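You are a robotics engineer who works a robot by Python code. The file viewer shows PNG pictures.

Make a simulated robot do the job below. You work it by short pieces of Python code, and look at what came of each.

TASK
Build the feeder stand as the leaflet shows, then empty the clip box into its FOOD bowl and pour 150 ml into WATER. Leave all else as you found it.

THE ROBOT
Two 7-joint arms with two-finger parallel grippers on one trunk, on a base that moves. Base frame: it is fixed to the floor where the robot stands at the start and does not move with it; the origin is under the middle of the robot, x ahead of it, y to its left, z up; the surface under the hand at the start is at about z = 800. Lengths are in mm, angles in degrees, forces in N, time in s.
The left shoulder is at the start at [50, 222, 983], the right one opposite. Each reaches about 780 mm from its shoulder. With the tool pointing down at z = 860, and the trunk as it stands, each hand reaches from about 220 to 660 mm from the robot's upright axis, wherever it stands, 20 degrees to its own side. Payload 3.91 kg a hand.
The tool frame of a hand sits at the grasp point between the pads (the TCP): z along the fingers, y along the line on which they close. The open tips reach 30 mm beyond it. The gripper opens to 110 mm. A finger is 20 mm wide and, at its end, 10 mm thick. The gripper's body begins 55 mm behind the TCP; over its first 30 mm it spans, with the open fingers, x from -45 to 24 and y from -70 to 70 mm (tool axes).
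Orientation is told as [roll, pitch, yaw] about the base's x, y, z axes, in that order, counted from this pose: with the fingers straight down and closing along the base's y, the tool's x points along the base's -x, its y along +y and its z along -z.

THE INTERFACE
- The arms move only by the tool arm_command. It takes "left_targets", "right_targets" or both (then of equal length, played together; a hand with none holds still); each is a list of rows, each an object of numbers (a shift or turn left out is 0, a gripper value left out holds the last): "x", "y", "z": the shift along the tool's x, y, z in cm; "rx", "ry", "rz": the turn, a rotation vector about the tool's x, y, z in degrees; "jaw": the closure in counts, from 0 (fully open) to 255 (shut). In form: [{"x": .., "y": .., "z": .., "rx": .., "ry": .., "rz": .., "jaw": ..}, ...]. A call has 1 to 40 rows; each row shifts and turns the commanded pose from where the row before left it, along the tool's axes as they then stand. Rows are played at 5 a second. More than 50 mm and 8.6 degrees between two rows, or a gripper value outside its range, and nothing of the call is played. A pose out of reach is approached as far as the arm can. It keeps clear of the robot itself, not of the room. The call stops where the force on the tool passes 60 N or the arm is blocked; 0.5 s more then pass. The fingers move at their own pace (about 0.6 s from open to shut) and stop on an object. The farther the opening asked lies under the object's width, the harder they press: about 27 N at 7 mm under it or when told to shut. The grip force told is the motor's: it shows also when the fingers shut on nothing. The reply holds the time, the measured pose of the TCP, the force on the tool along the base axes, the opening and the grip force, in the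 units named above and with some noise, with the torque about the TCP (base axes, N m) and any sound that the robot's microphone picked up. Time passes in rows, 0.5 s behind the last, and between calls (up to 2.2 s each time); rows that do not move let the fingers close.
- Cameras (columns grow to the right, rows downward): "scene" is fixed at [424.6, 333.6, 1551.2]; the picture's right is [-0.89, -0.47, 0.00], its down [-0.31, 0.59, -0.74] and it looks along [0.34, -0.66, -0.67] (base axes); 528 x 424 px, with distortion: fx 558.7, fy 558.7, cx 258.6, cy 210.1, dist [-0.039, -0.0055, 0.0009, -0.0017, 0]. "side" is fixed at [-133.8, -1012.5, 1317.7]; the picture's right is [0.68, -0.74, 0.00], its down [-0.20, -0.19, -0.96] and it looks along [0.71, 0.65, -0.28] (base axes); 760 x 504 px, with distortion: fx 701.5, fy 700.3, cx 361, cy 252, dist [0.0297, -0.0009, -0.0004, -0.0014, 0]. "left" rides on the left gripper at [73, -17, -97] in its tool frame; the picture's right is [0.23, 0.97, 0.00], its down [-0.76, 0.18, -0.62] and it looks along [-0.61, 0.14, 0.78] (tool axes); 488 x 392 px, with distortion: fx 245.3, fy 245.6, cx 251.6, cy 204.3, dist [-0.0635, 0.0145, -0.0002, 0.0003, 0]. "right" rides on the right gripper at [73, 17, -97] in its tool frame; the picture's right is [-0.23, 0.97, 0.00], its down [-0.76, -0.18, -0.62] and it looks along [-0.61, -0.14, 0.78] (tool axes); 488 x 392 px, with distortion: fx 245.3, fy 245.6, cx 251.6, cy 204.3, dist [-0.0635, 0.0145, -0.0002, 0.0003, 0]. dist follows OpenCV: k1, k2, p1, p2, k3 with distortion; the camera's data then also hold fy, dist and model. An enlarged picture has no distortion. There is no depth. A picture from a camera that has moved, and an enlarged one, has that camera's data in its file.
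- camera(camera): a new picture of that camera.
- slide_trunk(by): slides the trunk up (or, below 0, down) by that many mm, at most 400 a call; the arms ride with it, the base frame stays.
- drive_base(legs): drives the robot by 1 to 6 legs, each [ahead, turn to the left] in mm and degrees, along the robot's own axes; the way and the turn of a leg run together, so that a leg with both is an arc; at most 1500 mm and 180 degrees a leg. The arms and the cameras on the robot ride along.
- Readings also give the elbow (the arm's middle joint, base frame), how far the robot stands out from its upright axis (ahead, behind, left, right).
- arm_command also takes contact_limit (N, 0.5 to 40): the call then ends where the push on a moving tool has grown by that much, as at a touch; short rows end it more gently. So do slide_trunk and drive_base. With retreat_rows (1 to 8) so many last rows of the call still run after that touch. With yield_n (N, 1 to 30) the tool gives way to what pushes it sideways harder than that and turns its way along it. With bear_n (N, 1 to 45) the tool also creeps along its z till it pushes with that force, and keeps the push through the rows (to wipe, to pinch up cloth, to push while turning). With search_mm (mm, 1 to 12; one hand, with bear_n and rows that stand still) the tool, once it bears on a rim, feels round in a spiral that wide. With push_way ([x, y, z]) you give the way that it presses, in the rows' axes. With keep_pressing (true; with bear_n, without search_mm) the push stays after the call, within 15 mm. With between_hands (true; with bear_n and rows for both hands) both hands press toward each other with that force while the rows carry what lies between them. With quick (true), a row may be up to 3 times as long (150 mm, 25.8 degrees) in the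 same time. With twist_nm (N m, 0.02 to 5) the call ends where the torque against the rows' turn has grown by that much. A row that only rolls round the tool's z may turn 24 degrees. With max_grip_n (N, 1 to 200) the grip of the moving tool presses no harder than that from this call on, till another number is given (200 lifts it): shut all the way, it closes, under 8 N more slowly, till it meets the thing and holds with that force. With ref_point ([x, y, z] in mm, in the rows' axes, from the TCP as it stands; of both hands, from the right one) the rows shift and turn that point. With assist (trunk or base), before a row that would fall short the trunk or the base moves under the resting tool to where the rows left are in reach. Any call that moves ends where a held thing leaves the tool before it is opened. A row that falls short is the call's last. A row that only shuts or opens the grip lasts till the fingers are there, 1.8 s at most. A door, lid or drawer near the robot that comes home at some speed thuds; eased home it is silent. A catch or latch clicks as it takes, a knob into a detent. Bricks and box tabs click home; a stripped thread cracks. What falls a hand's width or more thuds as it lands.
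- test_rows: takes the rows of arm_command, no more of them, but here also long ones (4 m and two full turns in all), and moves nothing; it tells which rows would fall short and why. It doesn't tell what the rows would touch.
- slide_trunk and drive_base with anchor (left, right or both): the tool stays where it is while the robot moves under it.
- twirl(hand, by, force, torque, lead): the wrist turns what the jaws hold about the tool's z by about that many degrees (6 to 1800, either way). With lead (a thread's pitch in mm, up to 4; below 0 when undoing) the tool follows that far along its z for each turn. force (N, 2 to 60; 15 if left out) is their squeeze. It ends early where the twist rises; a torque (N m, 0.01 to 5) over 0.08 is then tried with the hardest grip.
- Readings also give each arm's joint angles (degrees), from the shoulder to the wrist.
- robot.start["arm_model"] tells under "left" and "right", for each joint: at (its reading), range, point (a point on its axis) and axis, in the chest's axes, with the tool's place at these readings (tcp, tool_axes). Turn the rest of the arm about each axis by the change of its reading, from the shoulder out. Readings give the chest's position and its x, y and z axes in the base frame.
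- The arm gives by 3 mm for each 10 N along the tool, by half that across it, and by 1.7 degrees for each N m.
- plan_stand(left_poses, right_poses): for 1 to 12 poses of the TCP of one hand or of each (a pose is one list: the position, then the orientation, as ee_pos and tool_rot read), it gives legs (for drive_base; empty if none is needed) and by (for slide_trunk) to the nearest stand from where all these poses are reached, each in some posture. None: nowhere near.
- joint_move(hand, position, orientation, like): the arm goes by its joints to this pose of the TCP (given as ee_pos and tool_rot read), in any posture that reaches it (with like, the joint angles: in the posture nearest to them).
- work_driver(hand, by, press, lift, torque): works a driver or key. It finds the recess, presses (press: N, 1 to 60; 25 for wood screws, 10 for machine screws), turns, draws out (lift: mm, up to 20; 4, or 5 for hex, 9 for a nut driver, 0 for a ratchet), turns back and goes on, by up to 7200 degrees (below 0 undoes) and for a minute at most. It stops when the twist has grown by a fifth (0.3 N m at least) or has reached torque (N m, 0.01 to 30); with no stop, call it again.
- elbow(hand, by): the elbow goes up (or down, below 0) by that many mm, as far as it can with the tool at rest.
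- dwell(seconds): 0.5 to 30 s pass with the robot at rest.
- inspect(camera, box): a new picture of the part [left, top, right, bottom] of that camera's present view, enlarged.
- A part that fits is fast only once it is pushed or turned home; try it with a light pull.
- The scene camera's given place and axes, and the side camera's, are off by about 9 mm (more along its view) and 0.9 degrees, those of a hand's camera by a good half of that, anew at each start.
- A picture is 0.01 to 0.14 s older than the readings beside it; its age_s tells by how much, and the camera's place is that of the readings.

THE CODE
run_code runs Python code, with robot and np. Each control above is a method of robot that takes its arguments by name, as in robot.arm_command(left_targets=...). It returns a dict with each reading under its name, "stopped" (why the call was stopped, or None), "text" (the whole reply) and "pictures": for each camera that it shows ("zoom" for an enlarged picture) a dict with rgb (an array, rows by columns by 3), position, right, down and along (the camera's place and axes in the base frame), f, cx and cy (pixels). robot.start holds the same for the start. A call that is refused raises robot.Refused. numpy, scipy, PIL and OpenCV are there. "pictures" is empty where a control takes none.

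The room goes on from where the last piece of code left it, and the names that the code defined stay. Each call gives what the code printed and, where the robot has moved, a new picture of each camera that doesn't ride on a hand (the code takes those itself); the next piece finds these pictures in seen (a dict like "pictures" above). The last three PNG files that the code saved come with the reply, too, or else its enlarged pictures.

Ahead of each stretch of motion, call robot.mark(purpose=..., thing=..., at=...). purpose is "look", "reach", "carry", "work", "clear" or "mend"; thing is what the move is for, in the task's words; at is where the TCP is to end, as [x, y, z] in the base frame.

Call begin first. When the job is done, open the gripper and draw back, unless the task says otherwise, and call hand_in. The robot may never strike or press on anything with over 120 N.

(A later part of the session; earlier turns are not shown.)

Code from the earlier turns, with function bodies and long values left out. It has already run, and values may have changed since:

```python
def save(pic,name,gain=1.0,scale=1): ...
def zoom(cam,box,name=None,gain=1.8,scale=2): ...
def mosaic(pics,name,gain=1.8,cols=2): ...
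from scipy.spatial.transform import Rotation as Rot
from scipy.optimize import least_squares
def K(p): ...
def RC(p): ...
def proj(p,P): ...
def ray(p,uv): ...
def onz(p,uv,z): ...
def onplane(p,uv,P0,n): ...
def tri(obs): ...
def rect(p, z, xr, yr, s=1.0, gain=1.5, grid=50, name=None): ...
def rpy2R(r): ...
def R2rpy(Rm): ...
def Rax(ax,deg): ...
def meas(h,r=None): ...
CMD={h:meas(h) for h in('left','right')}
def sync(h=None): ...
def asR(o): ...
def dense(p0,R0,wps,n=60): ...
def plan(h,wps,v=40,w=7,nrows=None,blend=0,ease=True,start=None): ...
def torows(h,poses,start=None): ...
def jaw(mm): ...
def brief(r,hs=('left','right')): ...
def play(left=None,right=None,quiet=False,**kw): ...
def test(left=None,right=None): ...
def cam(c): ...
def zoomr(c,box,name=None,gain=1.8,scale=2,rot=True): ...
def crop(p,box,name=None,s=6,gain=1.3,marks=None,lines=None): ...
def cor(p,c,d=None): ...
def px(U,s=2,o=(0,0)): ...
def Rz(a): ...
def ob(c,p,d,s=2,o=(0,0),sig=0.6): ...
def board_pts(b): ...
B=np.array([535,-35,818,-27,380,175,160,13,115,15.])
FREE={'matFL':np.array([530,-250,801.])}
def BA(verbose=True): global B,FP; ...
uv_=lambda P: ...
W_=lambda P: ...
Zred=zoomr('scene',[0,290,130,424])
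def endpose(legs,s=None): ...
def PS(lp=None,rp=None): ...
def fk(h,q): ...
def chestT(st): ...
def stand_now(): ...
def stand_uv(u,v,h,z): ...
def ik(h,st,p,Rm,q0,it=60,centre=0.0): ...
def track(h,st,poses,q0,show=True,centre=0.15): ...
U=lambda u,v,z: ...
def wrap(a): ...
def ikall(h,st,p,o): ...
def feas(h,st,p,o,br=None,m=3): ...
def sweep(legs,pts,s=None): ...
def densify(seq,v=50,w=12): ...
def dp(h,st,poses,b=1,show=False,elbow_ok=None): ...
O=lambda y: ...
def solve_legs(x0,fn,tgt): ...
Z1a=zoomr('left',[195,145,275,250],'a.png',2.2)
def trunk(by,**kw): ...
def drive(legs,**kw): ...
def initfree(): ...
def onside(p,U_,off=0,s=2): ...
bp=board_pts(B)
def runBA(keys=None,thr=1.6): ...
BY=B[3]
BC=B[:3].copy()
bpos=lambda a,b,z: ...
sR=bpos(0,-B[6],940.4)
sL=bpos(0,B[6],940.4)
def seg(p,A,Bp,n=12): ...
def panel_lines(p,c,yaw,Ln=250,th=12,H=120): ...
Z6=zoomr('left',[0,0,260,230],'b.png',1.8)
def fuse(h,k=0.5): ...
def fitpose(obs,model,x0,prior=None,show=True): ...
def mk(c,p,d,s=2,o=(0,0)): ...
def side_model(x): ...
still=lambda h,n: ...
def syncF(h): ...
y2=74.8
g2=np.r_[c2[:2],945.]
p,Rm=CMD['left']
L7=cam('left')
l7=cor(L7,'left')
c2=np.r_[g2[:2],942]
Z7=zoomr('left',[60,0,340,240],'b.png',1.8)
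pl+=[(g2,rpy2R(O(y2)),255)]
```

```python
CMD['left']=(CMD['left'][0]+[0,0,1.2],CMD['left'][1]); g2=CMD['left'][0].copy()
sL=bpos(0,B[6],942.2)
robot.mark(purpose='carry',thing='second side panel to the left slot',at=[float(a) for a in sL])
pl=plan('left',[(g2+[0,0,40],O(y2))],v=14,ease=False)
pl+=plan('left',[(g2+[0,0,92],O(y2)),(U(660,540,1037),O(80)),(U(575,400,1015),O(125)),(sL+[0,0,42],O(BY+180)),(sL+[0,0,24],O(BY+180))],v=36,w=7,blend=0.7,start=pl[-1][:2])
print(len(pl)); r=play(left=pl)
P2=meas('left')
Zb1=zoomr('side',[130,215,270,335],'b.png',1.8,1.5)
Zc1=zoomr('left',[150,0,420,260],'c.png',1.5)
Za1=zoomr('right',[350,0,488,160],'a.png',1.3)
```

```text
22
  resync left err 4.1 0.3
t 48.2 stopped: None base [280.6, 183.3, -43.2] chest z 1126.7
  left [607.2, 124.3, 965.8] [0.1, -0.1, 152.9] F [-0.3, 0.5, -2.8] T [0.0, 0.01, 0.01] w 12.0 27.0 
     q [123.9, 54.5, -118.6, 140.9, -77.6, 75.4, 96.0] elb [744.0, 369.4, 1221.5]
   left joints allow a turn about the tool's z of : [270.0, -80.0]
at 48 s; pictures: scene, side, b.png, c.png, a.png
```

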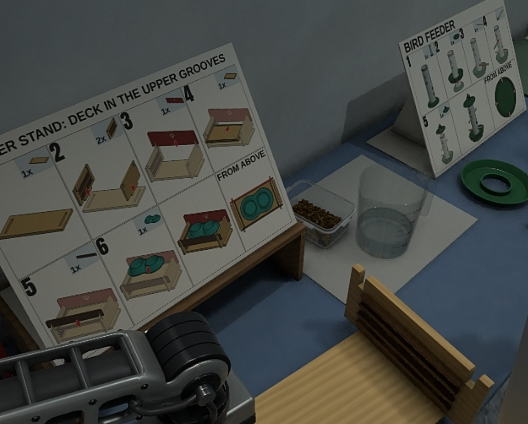

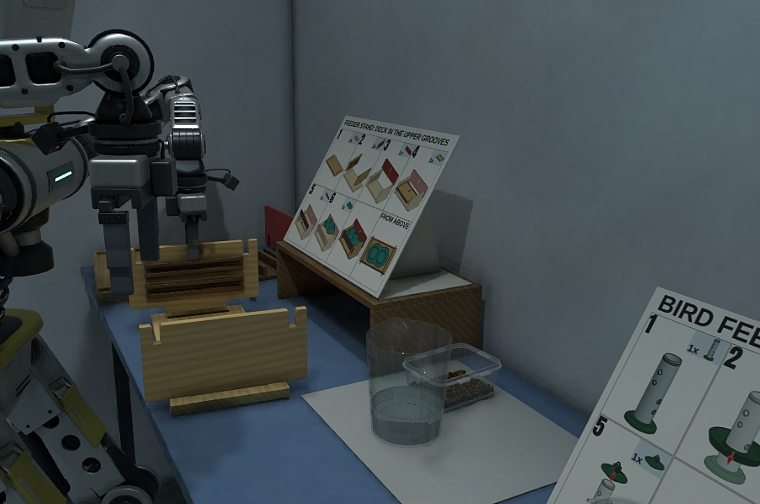

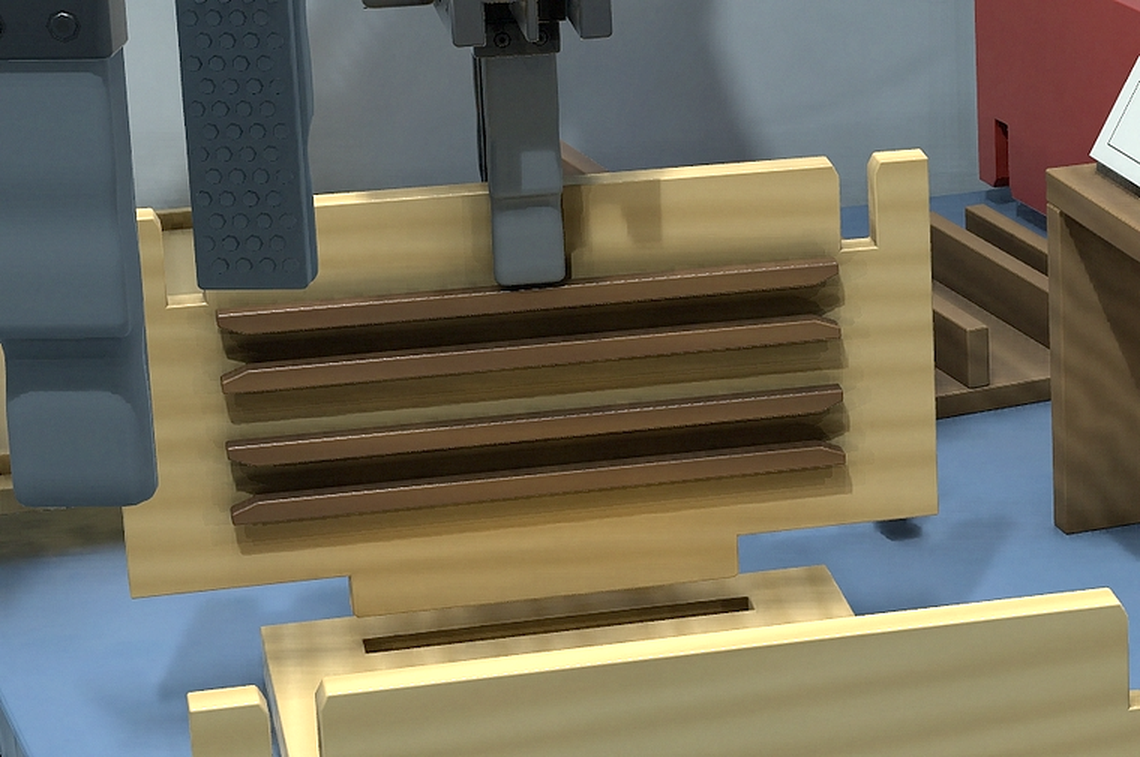

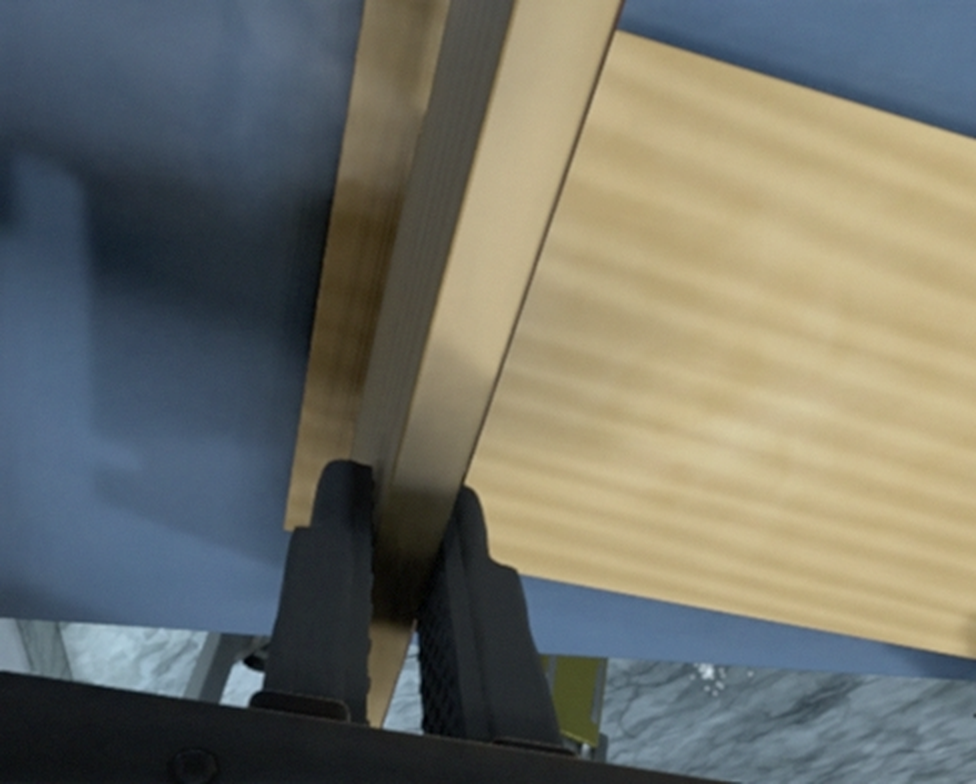

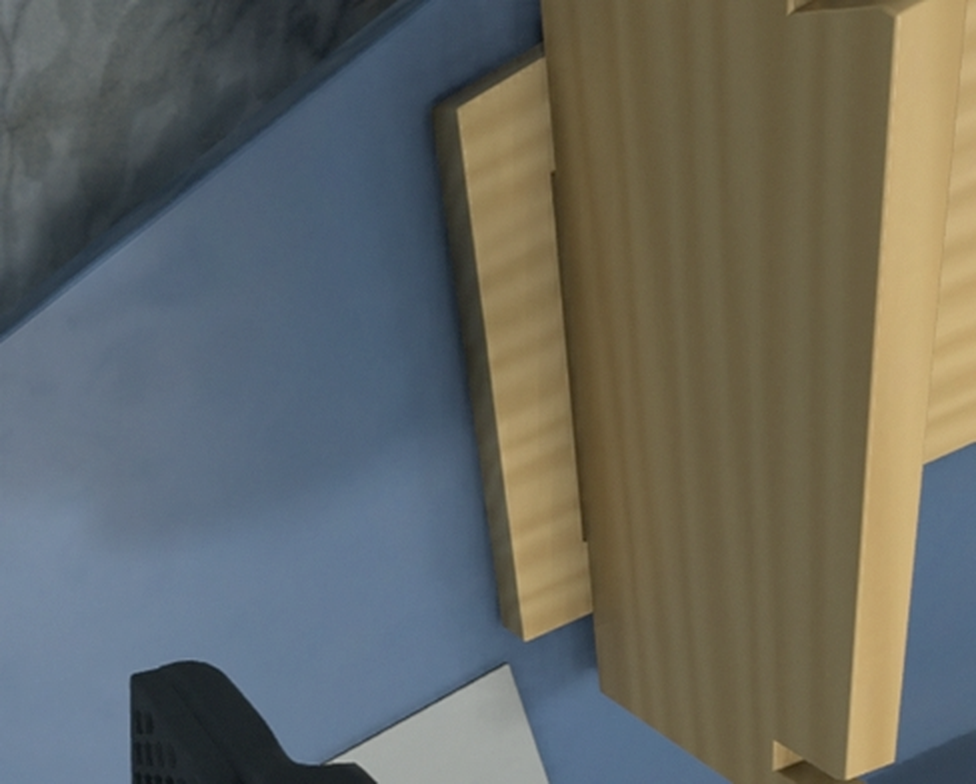

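```python
o=mk('side',Zb1,{'TBr':(928,158),'SFr':(133,599),'SBr':(938,515),'tFr':(351,575),'tBr':(738,534)},1.5)
tb=Rz(BY).T@(P2[0]-BC); print('tcp in board frame',tb)
x=fitpose(o,side_model,[tb[0],tb[1],842,0,0,-0.3,250,120,120,12],[3,0.7,3,.3,1,.4,1,1,1,.2])
print('slot in side zoom',(proj(cor(Zb1,'side'),[bp[k] for k in('sLFo','sLFi','sLBo','sLBi')])+.5)*1.5,'seen (362,640),(365,654),(748,596),(754,610)')
# left camera: board's left edge and back edge against the panel's top edges
zc=cor(Zc1,'left'); tob=lambda P:(np.atleast_2d(P)-BC)@Rz(BY)
print('board left edge',tob(onz(zc,px([(364,2),(322,270),(285,528)]),BC[2])),'back edge',tob(onz(zc,px([(618,29),(970,138)]),BC[2])))
print('panel top edges',tob(onz(zc,px([(514,2),(440,275),(400,440),(620,2),(545,235),(470,465)]),x[2]+120)))
print('panel outer bottom edge',tob(onz(zc,px([(450,2),(400,230),(352,455)]),x[2])))
```

```text
tcp in board frame [ -3.6 173.4 148.4]
x [ -3.47 173.44 842.66   0.01   0.28  -0.27 249.39 119.67 119.87  12.  ] 
sd [0.33 0.7  0.45 0.3  0.21 0.39 0.72 0.71 0.69 0.2 ] 
res [ 0.  -0.2 -0.4 -0.2  0.3 -0.3 -0.   0.3  0.1  0.6  0.   0.1  0.2  0.   0.3  0.1 -0.6 -0.3 -0.1 -0. ]
slot in side zoom [[364.1 642.3]
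 [367.9 655.9]
 [749.  597.9]
 [755.7 610.8]] seen (362,640),(365,654),(748,596),(754,610)
board left edge [[ 78.6 199.2   0. ]
 [ 10.6 199.5   0. ]
 [-90.1 198.6   0. ]] back edge [[ 88.3 129.9   0. ]
 [ 88.1  16.7   0. ]]
panel top edges [[ 76.8 178.9 145.3]
 [ 47.3 179.5 145.3]
 [ 22.1 179.3 145.3]
 [ 79.4 167.1 145.3]
 [ 55.1 167.  145.3]
 [ 20.3 167.  145.3]]
panel outer bottom edge [[ 82.1 178.2  25.3]
 [ 31.7 178.7  25.3]
 [-39.7 179.   25.3]]
at 48 s; pictures: none, as the robot has not moved
```

```python
robot.mark(purpose='work',thing='second side panel into the left slot',at=[float(a) for a in sL])
p,Rm=CMD['left']; d=Rz(BY)@np.array([2.8,-2.1,0]); R2=Rz(0.25)@Rm
pl=[(p+d+[0,0,-3],R2,None),(p+d+[0,0,-6],R2,None)]
pl+=plan('left',[(p+d+[0,0,-29],R2)],v=3.5,ease=False,start=pl[-1][:2])
r=play(left=pl,contact_limit=10)
Zb2=zoomr('side',[130,215,270,335],'b.png',1.8,1.5)
```

```text
resync left err 4.4 0.3
t 50.7 stopped: stopped in row 9 (left hand): the force on the tool changed by as much as was asked; the commanded pose now lies on the row's line, as far along as the tool got base [280.6, 183.3, -43.2] chest z 1126.6
  left [609.5, 121.0, 941.1] [0.1, 0.0, 153.4] F [-1.2, 0.8, -2.4] T [0.01, -0.02, 0.02] w 12.0 27.1 
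     q [119.7, 53.4, -120.7, 140.3, -83.2, 72.9, 97.8] elb [748.1, 360.3, 1211.7]
   left joints allow a turn about the tool's z of : [270.0, -70.0]
   stopped in row 9 (left hand) : the force on the tool changed by as much as was asked; the commanded pose now lies on the row's line, as far along as the tool got
at 51 s; pictures: scene, side, b.png
```

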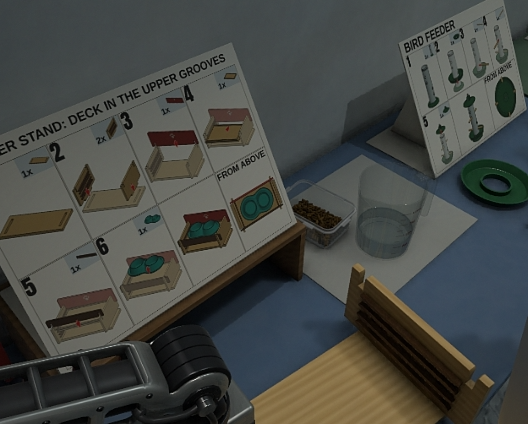

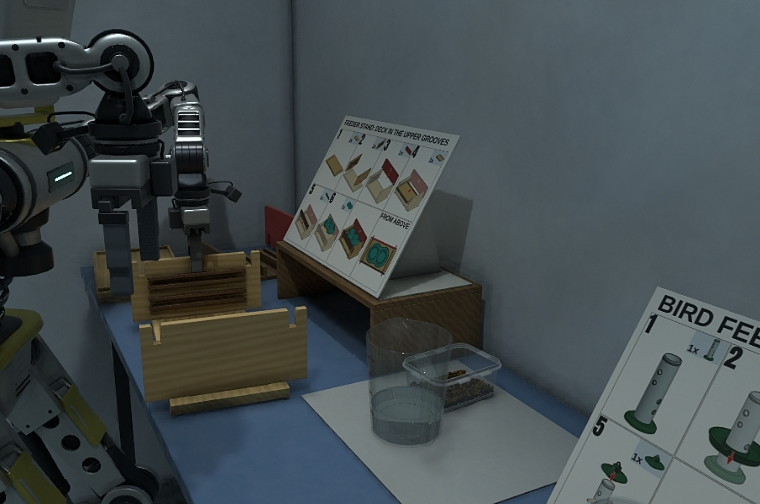

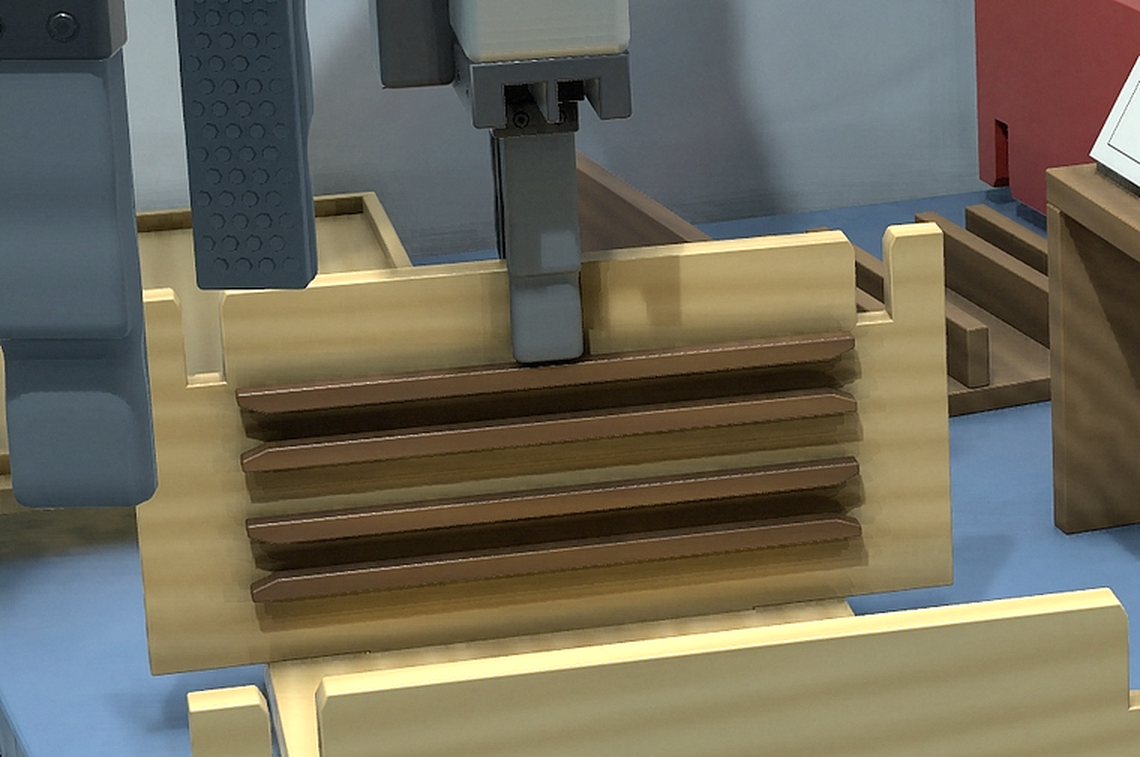

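```python
robot.mark(purpose='clear',thing='second side panel',at=[float(a) for a in sL+[0,0,45]])
p,Rm=CMD['left']
r=play(left=[(p,Rm,jaw(42)),(p+[0,0,14],Rm,None),(p+[0,0,48],Rm,None)])
Zs7=zoomr('side',[240,195,310,275],'a.png',2.6,1.5)
Zsc=zoomr('scene',[0,315,70,400],'b.png',3.0)
Zl8=zoomr('left',[150,0,420,260],'c.png',1.5)
```

```text
t 52.0 stopped: None base [280.6, 183.3, -43.2] chest z 1126.6
  left [607.9, 119.4, 988.5] [0.1, 0.0, 153.4] F [-0.4, -0.4, 0.5] T [0.05, 0.04, 0.01] w 41.9 0.1 
     q [125.7, 54.8, -114.6, 139.2, -72.6, 78.8, 95.0] elb [741.9, 371.6, 1226.4]
   left joints allow a turn about the tool's z of : [270.0, -90.0]
at 52 s; pictures: scene, side, a.png, b.png, c.png
```

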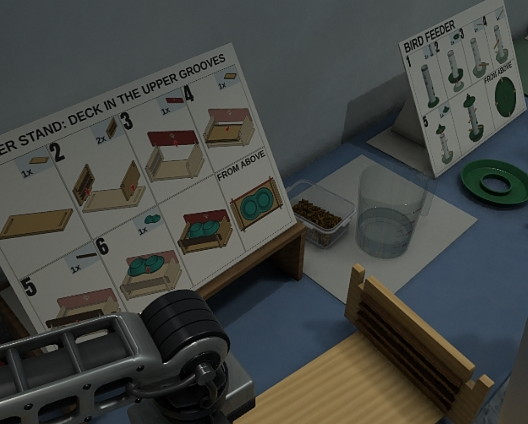

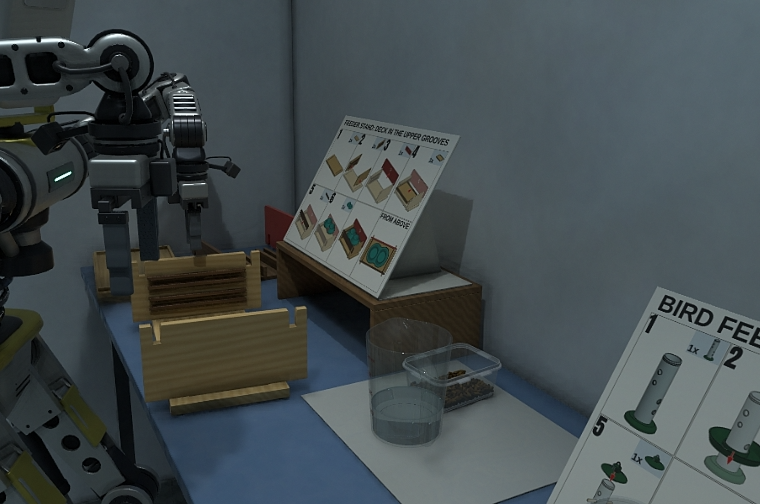

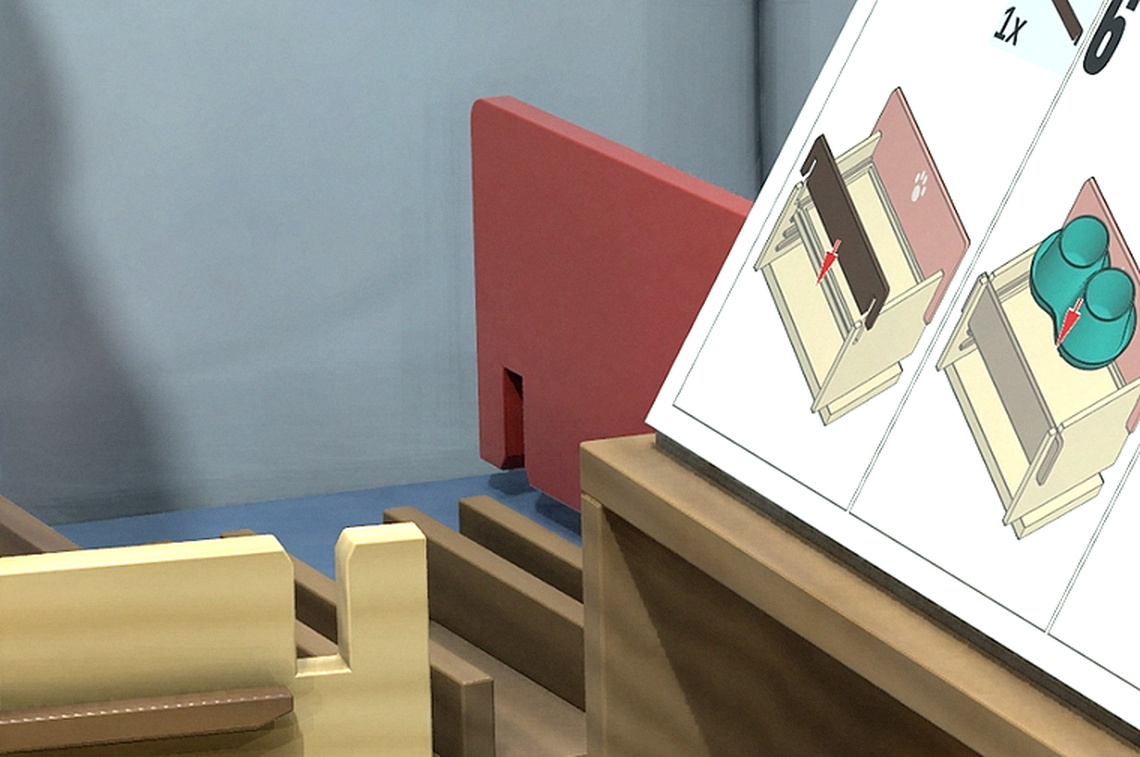

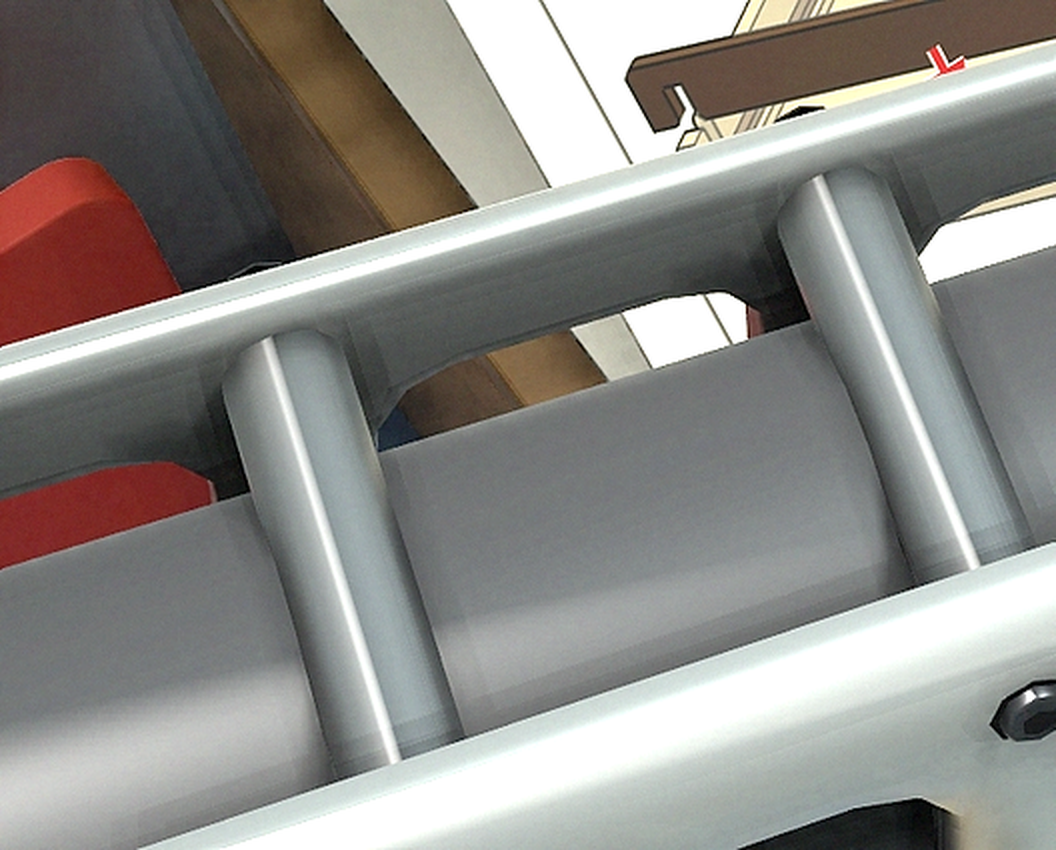

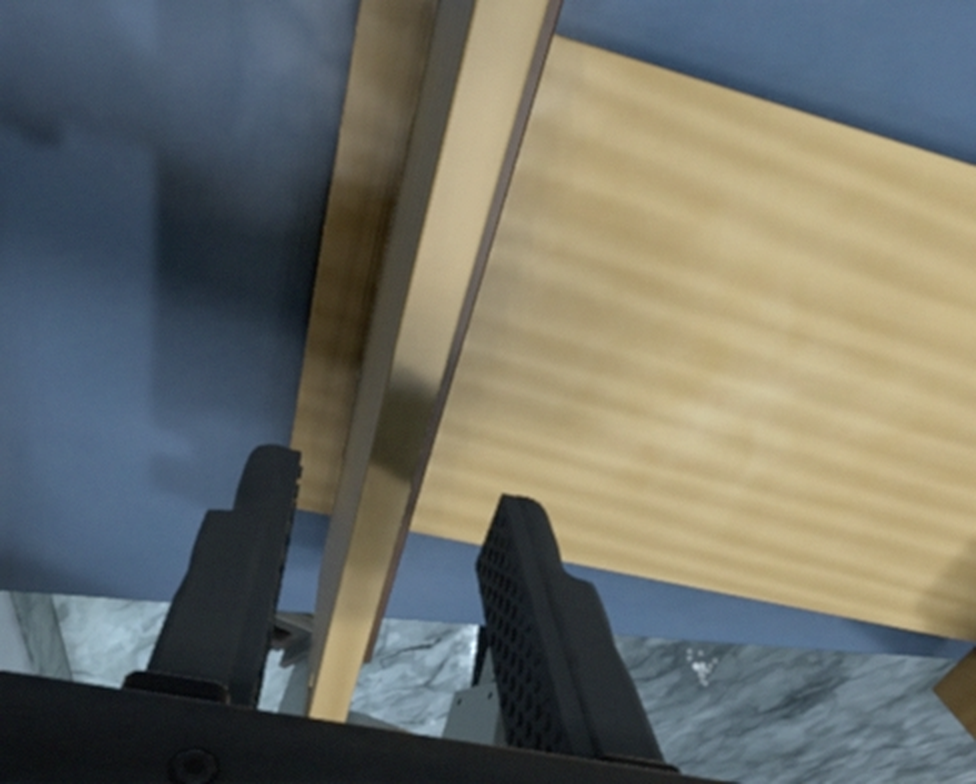

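```python
def fit2(obs,model,x0,prior=None,show=True,names=None):
    """keys: str = point, tuple = line through two model points"""
    co=[(cor(p,c),k,uv,ray(cor(p,c),uv)[0]) for c,p,k,uv in obs]
    def res(x):
        P=model(x); r=[]
        for p,k,uv,v in co:
            s=np.hypot(0.8,p['f']*0.0007)
            if isinstance(k,str): r+=list((proj(p,P[k])[0]-uv)/s)
            else:
                n=np.cross(P[k[0]]-p['position'],P[k[1]]-p['position']); n/=np.linalg.norm(n); r.append(p['f']*(n@v)/s)
        if prior is not None: r+=list((x-np.array(x0))/np.array(prior))
        return np.array(r)
    s=least_squares(res,np.array(x0,float),loss='soft_l1'); sd=np.sqrt(np.diag(np.linalg.pinv(s.jac.T@s.jac)))
    if show:
        if names: print('; '.join(f'{n}={a:.2f}±{b:.2f}' for n,a,b in zip(names.split(),s.x,sd)))
        else: print(np.round(s.x,2).tolist(),np.round(sd,2).tolist())
        print('res',np.round(s.fun,1))
    return s.x
def mkl(c,p,key,pts,s=2,o=(0,0)): return [(c,p,key,px(U_,s,o)) for U_ in pts]
def bar_model(x):
    cx,cy,z,yaw,lean,tilt,Ln,H,th,dn,wn,hn,hp=x; Rm=Rz(yaw)@Rot.from_euler('xy',[lean,tilt],degrees=True).as_matrix(); c=np.array([cx,cy,z]); P={}
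    for f,sb in(('f',1),('b',-1)):
        for e,sa in(('R',-1),('L',1)):
            P['B'+e+f]=(sa*Ln/2,sb*th/2,0); P['T'+e+f]=(sa*Ln/2,sb*th/2,H)
            P['n'+e+'o'+f]=(sa*(dn+wn/2),sb*th/2,hn); P['n'+e+'i'+f]=(sa*(dn-wn/2),sb*th/2,hn)
            P['m'+e+'o'+f]=(sa*(dn+wn/2),sb*th/2,0); P['m'+e+'i'+f]=(sa*(dn-wn/2),sb*th/2,0)
    P['paw']=(0,th/2,hp)
    return {k:c+Rm@np.array(v) for k,v in P.items()}
BN='cx cy z yaw lean tilt Ln H th dn wn hn hp'
o=mk('scene',Zred,{'BRf':(217,541),'nRof':(105,519),'nRif':(52,557)})+mk('left',Z1a,{'BRf':(175,448),'nRof':(207,526),'nRif':(243,532)})+mk('side',Zs7,{'BLf':(481,456),'nLof':(503,366),'nLif':(523,376)},1.5)
o+=mk('left',Z6,{'paw':(351,301)})+mk('left',Z7,{'paw':(428,340)})
o+=mkl('left',Z6,('TRf','TLf'),[(175,2),(262,390),(349,737)])+mkl('left',Z6,('TRb','TLb'),[(117,2),(215,375),(316,740)])
o+=mkl('left',Z7,('TRf','TLf'),[(386,2),(386,400),(384,735)])+mkl('left',Z7,('TRb','TLb'),[(332,2),(343,380),(353,742)])
o+=mkl('side',Zs7,('TRb','TLb'),[(515,99),(750,201)],1.5)
cR=U(872,602,808.6)
xr=fit2(o,bar_model,[cR[0],cR[1],808.6,74.8,0,0,390,110,10,171.4,13,30,80],[20,20,2,2,.7,.1,20,20,2,1,2,5,20],names=BN)
```

```text
cx=1021.34±0.91; cy=281.59±0.42; z=808.75±0.87; yaw=74.78±0.14; lean=0.53±0.49; tilt=-0.06±0.11; Ln=390.25±1.49; H=113.01±1.32; th=9.37±0.39; dn=170.27±0.62; wn=13.25±0.65; hn=30.78±0.81; hp=74.00±1.26
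res [-0.1 -0.1  0.3 -0.4 -0.1 -0.7 -0.   0.   0.3 -0.3 -0.1  0.4 -0.2  0.2  0.2  0.7 -0.   0.7  0.5 -0.3 -0.5  1.2 -0.7  1.5  0.4 -0.4  1.1  1.1  1.1 -0.5 -1.
  0.2 -0.3 -0.6 -2.8 -2.9 -0.  -0.   0.1 -0.   0.8 -0.6  0.   0.2 -0.3 -1.1  0.1  0.2 -0.3]
at 52 s; pictures: none, as the robot has not moved
```

```python
sync('left')
g3=np.array([xr[0],xr[1],912.]); y3=74.8; s3=bpos(102.5,0,982)
u3=uv_(g3); print(u3,uv_(s3))
carry3=[(g3+[0,0,50],O(y3)),(U(690,u3[1]-5,1065),O(y3)),(U(630,330,1068),O(BY+90)),(s3+[0,0,80],O(BY+90)),(s3+[0,0,66],O(BY+90))]
appr=[(U(680,480,1010),O(110)),(g3+[-20,-10,75],O(y3)),(g3+[0,0,52],O(y3))]
t=test(left=plan('left',appr+[(g3,O(y3))]+carry3+[(s3,O(BY+90))],v=49,w=8.5,ease=False))
if t.get('every row is in reach',False) is not False or 'every row' in t['text']:
    robot.mark(purpose='reach',thing='red back',at=[float(a) for a in g3])
    r=play(left=plan('left',appr,v=44,w=8,blend=0.6)); fuse('left',0.7)
    L9=cam('left'); l9=cor(L9,'left'); P=bar_model(xr)
    crop(L9,[0,0,488,300],'a.png',2.5,1.6,lines=[seg(l9,P['TRf'],P['TLf'],60),seg(l9,P['TRb'],P['TLb'],60)])
    Z9=zoomr('left',[150,0,420,260],'b.png',1.8)
```

```text
[871.8 601.9 912. ] [614.7 131.3 982. ]
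every row is in reach
t 55.0 stopped: None base [280.6, 183.3, -43.2] chest z 1128.7
  left [1023.2, 280.8, 965.2] [0.0, -0.3, 74.5] F [-0.1, 0.0, -0.6] T [0.01, 0.01, 0.01] w 41.9 0.1 
     q [106.6, 60.8, -117.3, 45.3, -75.6, 86.7, -80.0] elb [752.6, 385.4, 1166.0]
   left joints allow a turn about the tool's z of : [90.0, -250.0]
at 55 s; pictures: scene, side, a.png, b.png
```

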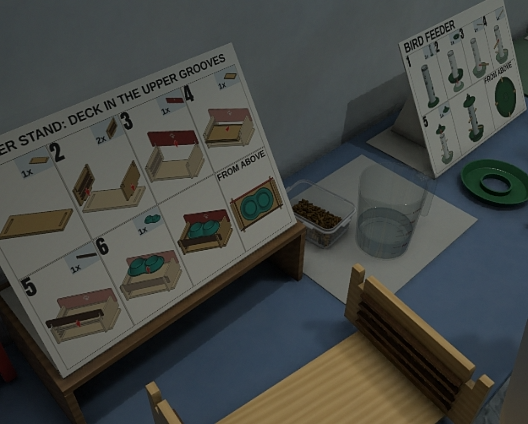

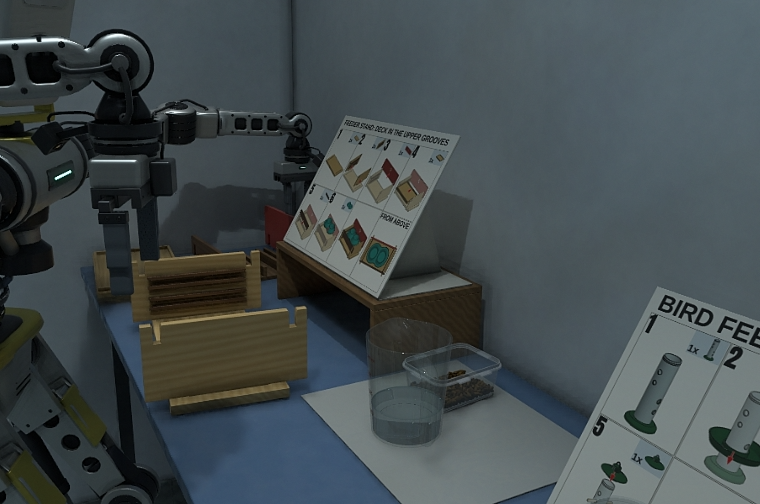

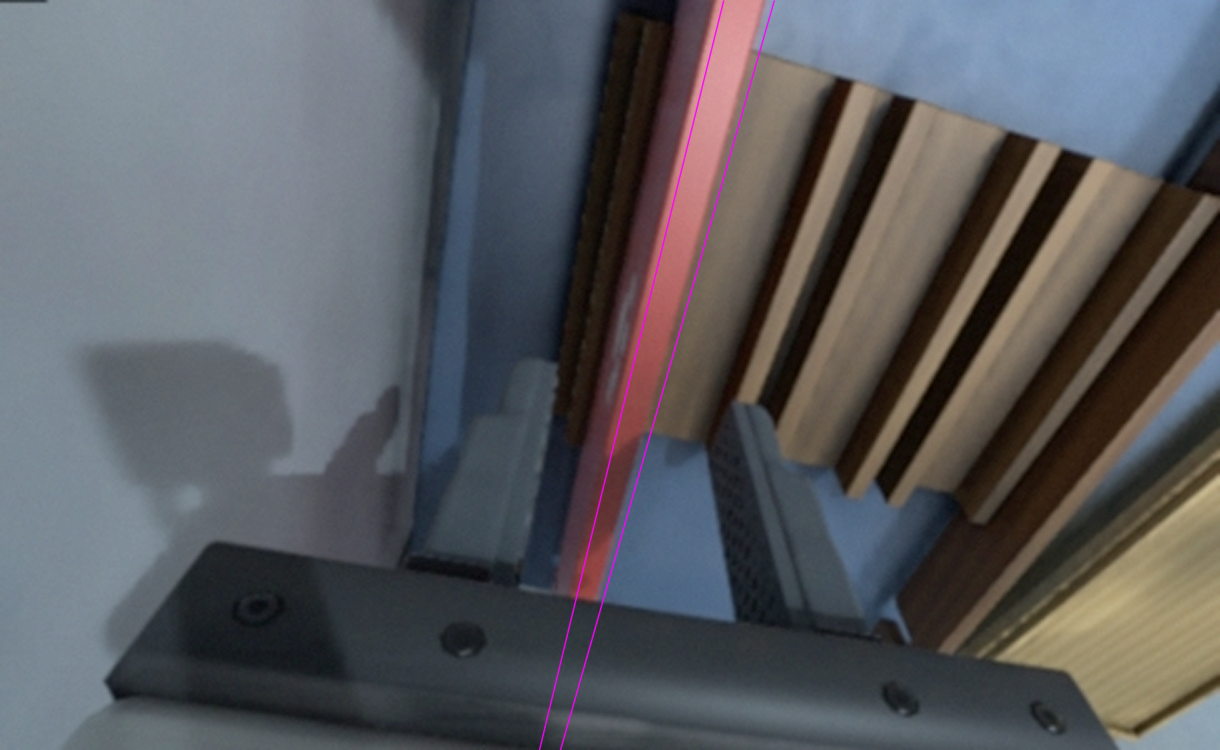

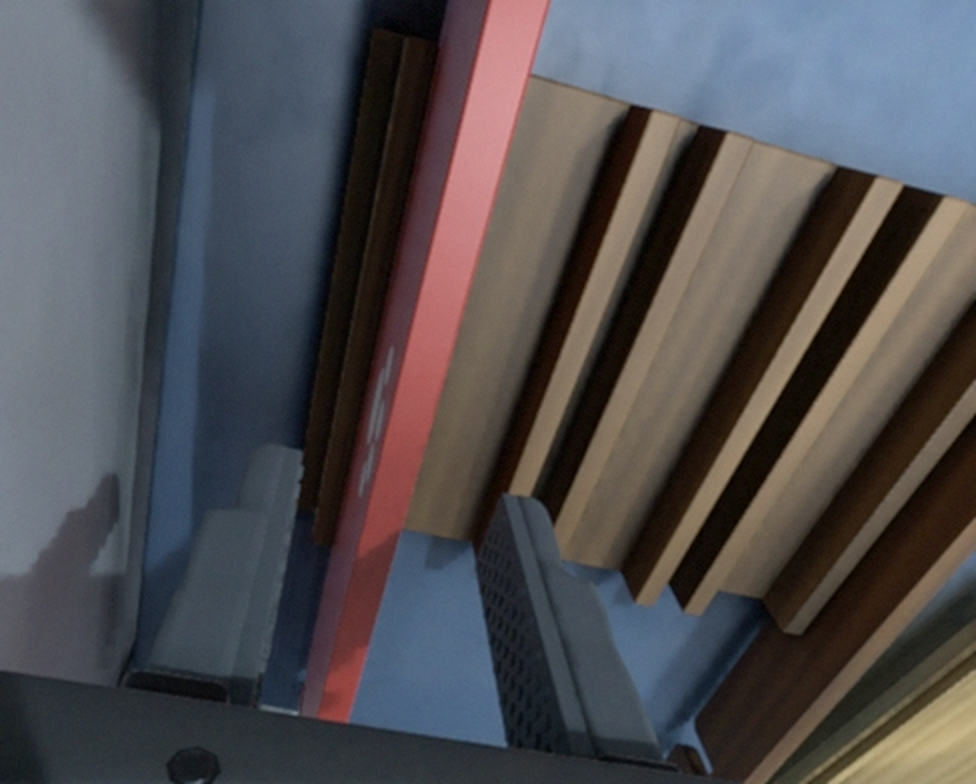

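```python
g3=g3+W_([2.5,0,0])
pl=plan('left',[(g3,O(y3))],v=25)
pl+=[(g3,rpy2R(O(y3)),255)]
r=play(left=pl); G3=meas('left')
```

```text
t 56.6 stopped: None base [280.6, 183.3, -43.2] chest z 1128.7
  left [1024.3, 281.1, 913.9] [0.3, 0.0, 74.6] F [-1.7, 0.3, 0.4] T [0.0, 0.15, 0.02] w 9.6 27.4 
     q [98.9, 60.3, -116.4, 43.8, -73.3, 80.7, -81.1] elb [755.7, 379.5, 1143.6]
   left joints allow a turn about the tool's z of : [90.0, -250.0]
at 57 s; pictures: scene, side
```

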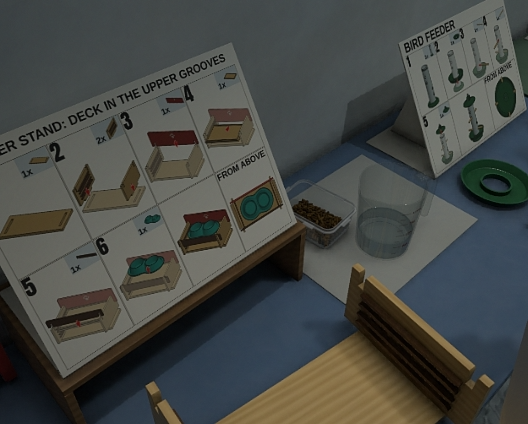

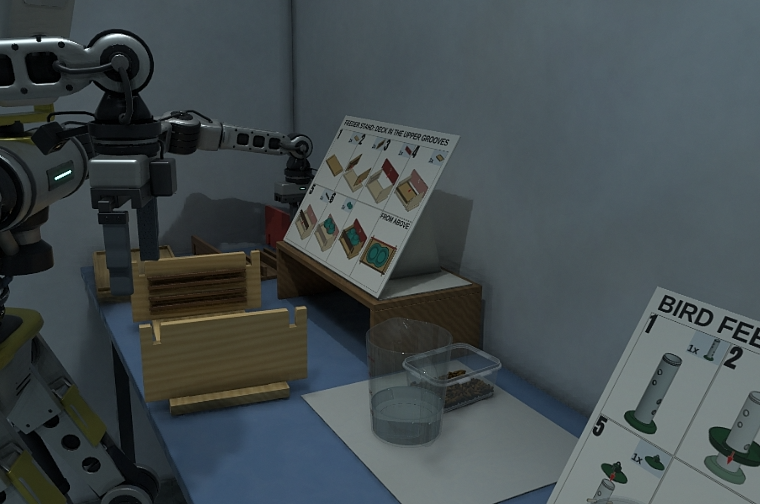

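```python
Zsa=zoomr('side',[125,240,320,420]); Zsb=zoomr('scene',[335,255,505,424]); Zsc=zoomr('scene',[130,370,200,424])
CMD['left']=(CMD['left'][0]+[0,0,1.3],CMD['left'][1]); g3=CMD['left'][0].copy(); s3=bpos(102.5,0,983.8)
robot.mark(purpose='carry',thing='red back onto the sides',at=[float(a) for a in s3])
pl=plan('left',[(g3+[0,0,36],O(y3))],v=14,ease=False)
pl+=plan('left',[(g3+[0,0,75]+W_([-12,0,0]),O(y3)),(U(680,u3[1]+3,1068),O(y3)),(U(628,340,1072),O(BY+90)),(s3+[0,0,84],O(BY+90)),(s3+[0,0,68],O(BY+90))],v=34,w=6,blend=0.7,start=pl[-1][:2])
print(len(pl)); r=play(left=pl); P3=meas('left')
Za1=zoomr('scene',[130,200,430,424],'a.png',2.0)
Zb1=zoomr('side',[220,195,330,345],'b.png',2.0,1.5)
Zc1=zoomr('right',[380,80,488,240],'c.png',1.3)
```

```text
27
t 62.7 stopped: None base [280.6, 183.3, -43.2] chest z 1127.4
  left [622.7, -78.3, 1050.9] [-0.2, -0.2, 63.0] F [-0.3, 0.5, -3.2] T [0.0, -0.01, -0.02] w 10.0 27.2 
     q [103.2, 21.2, -85.5, 92.9, -77.4, 98.6, -0.6] elb [730.3, 183.1, 1192.4]
   left joints allow a turn about the tool's z of : [170.0, -200.0]
at 63 s; pictures: scene, side, a.png, b.png, c.png
```

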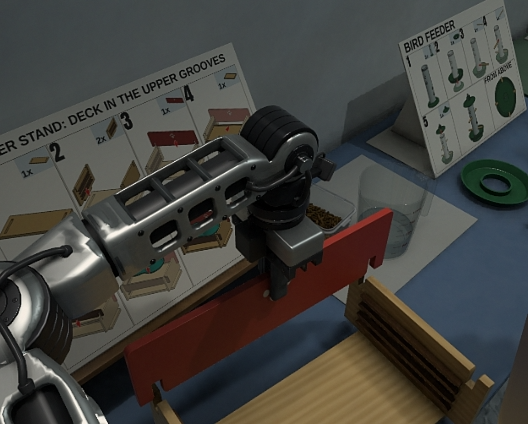

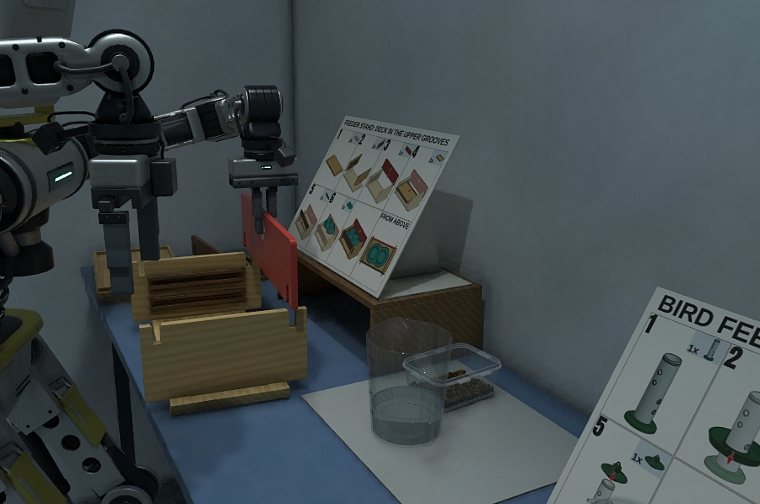

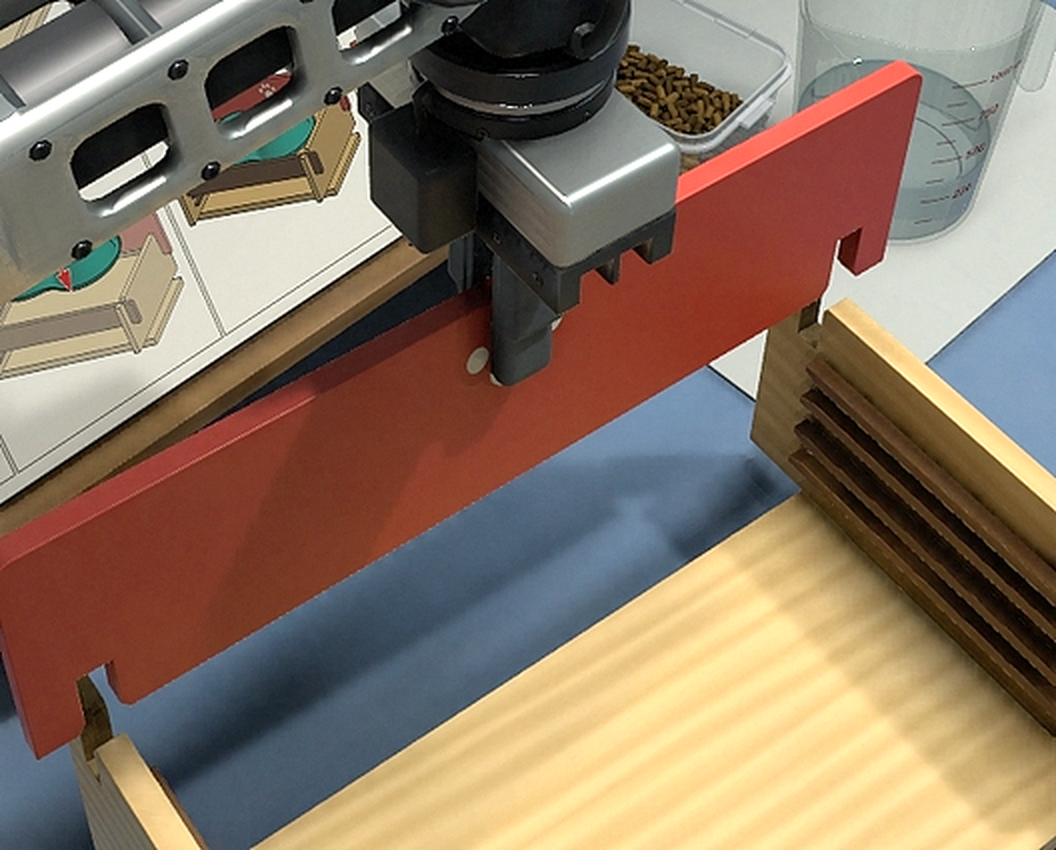

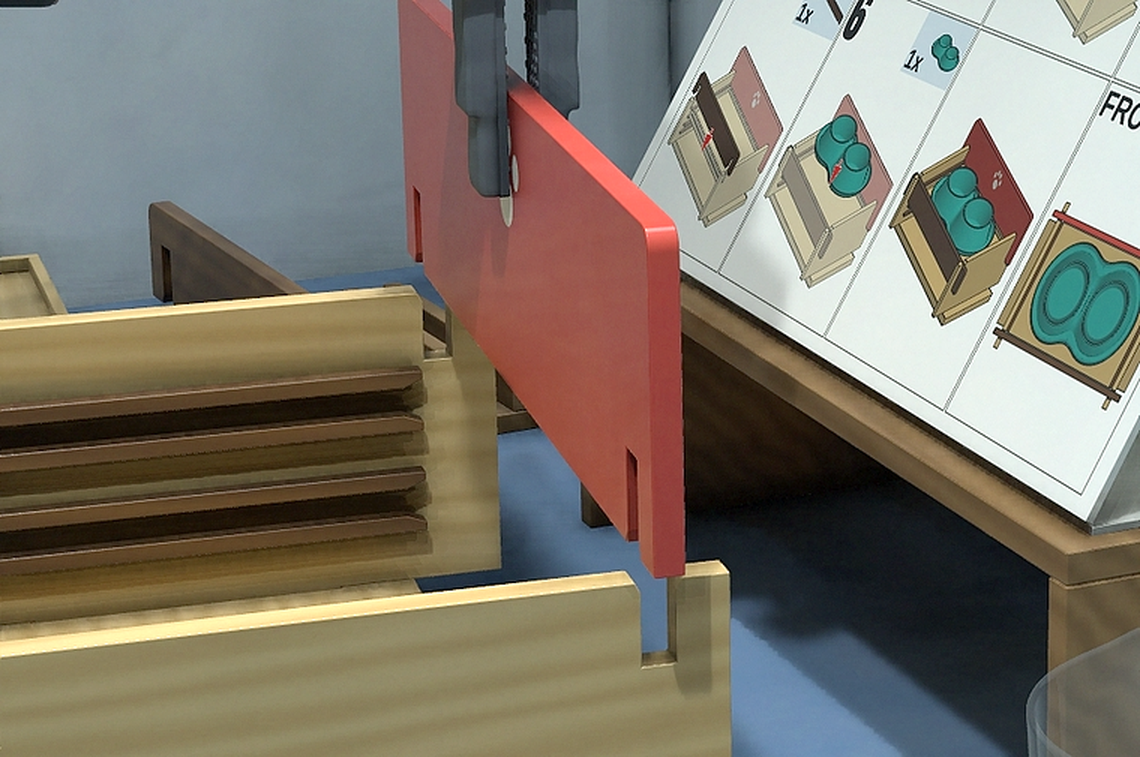

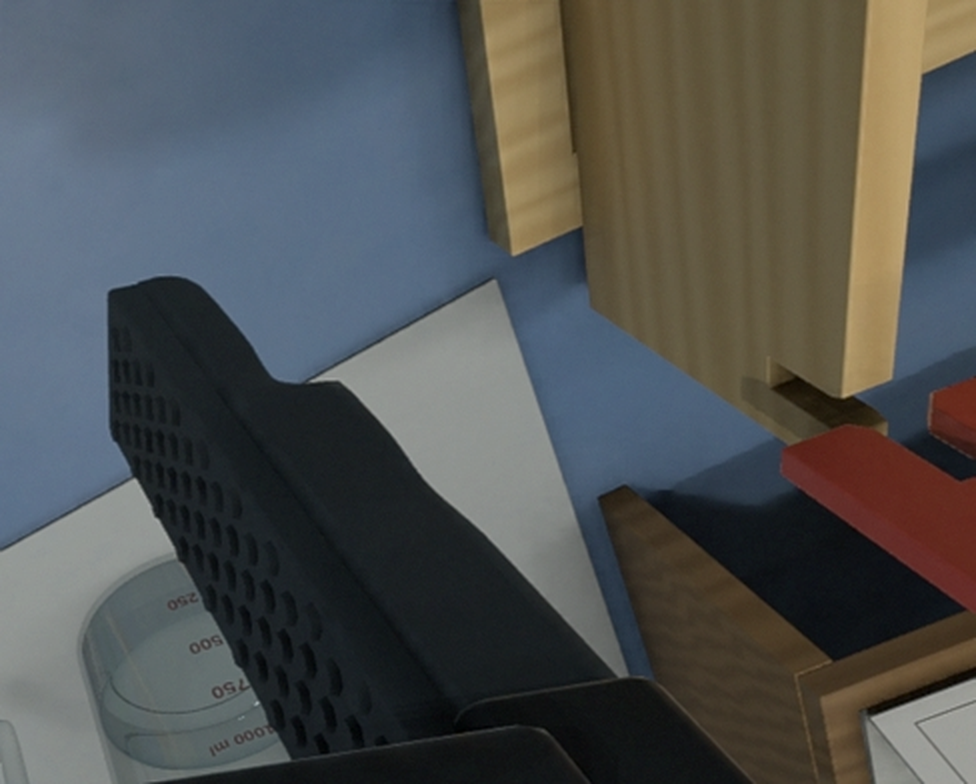

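```python
o=mk('scene',Za1,{'BRf':(883,258),'nRof':(862,227),'nRif':(839,240),'BLf':(37,759),'nLof':(78,681),'nLif':(105,662)})
o+=mk('side',Zb1,{'BRf':(653,578),'BRb':(686,574),'nRof':(637,457),'nRif':(626,447),'BLf':(408,251),'nLof':(414,186),'nLif':(419,194)},1.5)
x=fit2(o,bar_model,[P3[0][0],P3[0][1],945.7,63.1,0,0,390,113,10,171.3,13.2,30.8,74],[5,5,2,1,.5,.5,3,2,.2,1,1,1,1],names=BN)
print('red centre (board frame)',tob(x[:3]),'yaw rel',x[3]-90-BY,' tcp',tob(P3[0]))
za,zb,zc=cor(Za1,'scene'),cor(Zb1,'side'),cor(Zc1,'right'); nb=Rz(BY)@np.array([0,1.,0])
print('R notch bottom (side cam)',tob(onplane(zb,px([(641,668),(678,662)],1.5),bpos(0,-177.4,0),nb)))
print('L notch bottom (side cam)',tob(onplane(zb,px([(424,360),(452,356)],1.5),bpos(0,165.4,0),nb)))
print('R top corners (scene)',tob(onz(za,px([(827,309),(846,297)]),937.4)),'(right cam)',tob(onz(zc,px([(892,378),(843,397)]),937.4)))
print('L top corners (scene)',tob(onz(za,px([(122,733),(98,752)]),937.4)))
```

```text
cx=622.92±0.40; cy=-78.15±0.40; z=945.86±0.55; yaw=63.12±0.11; lean=-0.03±0.46; tilt=0.08±0.13; Ln=393.76±1.12; H=113.00±2.00; th=10.01±0.20; dn=172.09±0.54; wn=12.08±0.97; hn=31.27±0.62; hp=74.00±1.00
res [-0.2  0.5 -0.6 -0.3  0.  -0.5 -0.3 -0.2 -1.6 -0.8  1.1 -0.8  0.1 -0.5 -0.2 -0.4 -0.5  1.  -0.1  0.3 -0.9  0.6 -0.9  0.7 -0.6  0.4  0.   0.   0.1  0.  -0.1
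  0.2  1.3  0.   0.   0.8 -1.1  0.5  0. ]
red centre (board frame) [[101.8  -0.2 128.5]] yaw rel -0.05768941277120376  tcp [[101.7  -0.5 233.5]]
R notch bottom (side cam) [[  97.1 -177.4   91.6]
 [ 108.9 -177.4   92. ]]
L notch bottom (side cam) [[ 96.9 165.4  92. ]
 [108.2 165.4  92.6]]
R top corners (scene) [[  94.8 -164.8  120. ]
 [  95.1 -175.9  120. ]] (right cam) [[  97.6 -166.9  120. ]
 [  97.7 -178.5  120. ]]
L top corners (scene) [[ 93.4 167.3 120. ]
 [ 91.8 177.4 120. ]]
at 63 s; pictures: none, as the robot has not moved
```

```python
robot.mark(purpose='work',thing='red back into the rear notches',at=[float(a) for a in s3])
p,Rm=CMD['left']; d=Rz(BY)@np.array([0.9,0.6,0])
pl=[(p+d+[0,0,-4],Rm,None)]
pl+=plan('left',[(p+d+[0,0,-73],Rm)],v=5,ease=False,start=pl[-1][:2])
r=play(left=pl,contact_limit=10)
Za2=zoomr('scene',[130,200,430,424],'a.png',2.0)
Zb2=zoomr('side',[220,215,330,365],'b.png',2.0,1.5)
```

```text
resync left err 3.4 0.2
t 66.6 stopped: stopped in row 15 (left hand): the force on the tool changed by as much as was asked; the commanded pose now lies on the row's line, as far along as the tool got base [280.6, 183.3, -43.2] chest z 1128.9
  left [624.9, -79.4, 981.9] [-0.1, 0.1, 63.1] F [-0.8, -0.1, -1.7] T [0.01, 0.0, 0.07] w 10.0 27.3 
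     q [97.0, 22.4, -90.3, 96.3, -83.5, 91.6, 0.3] elb [739.3, 187.8, 1161.0]
   left joints allow a turn about the tool's z of : [170.0, -170.0]
   stopped in row 15 (left hand) : the force on the tool changed by as much as was asked; the commanded pose now lies on the row's line, as far along as the tool got
at 67 s; pictures: scene, side, a.png, b.png
```

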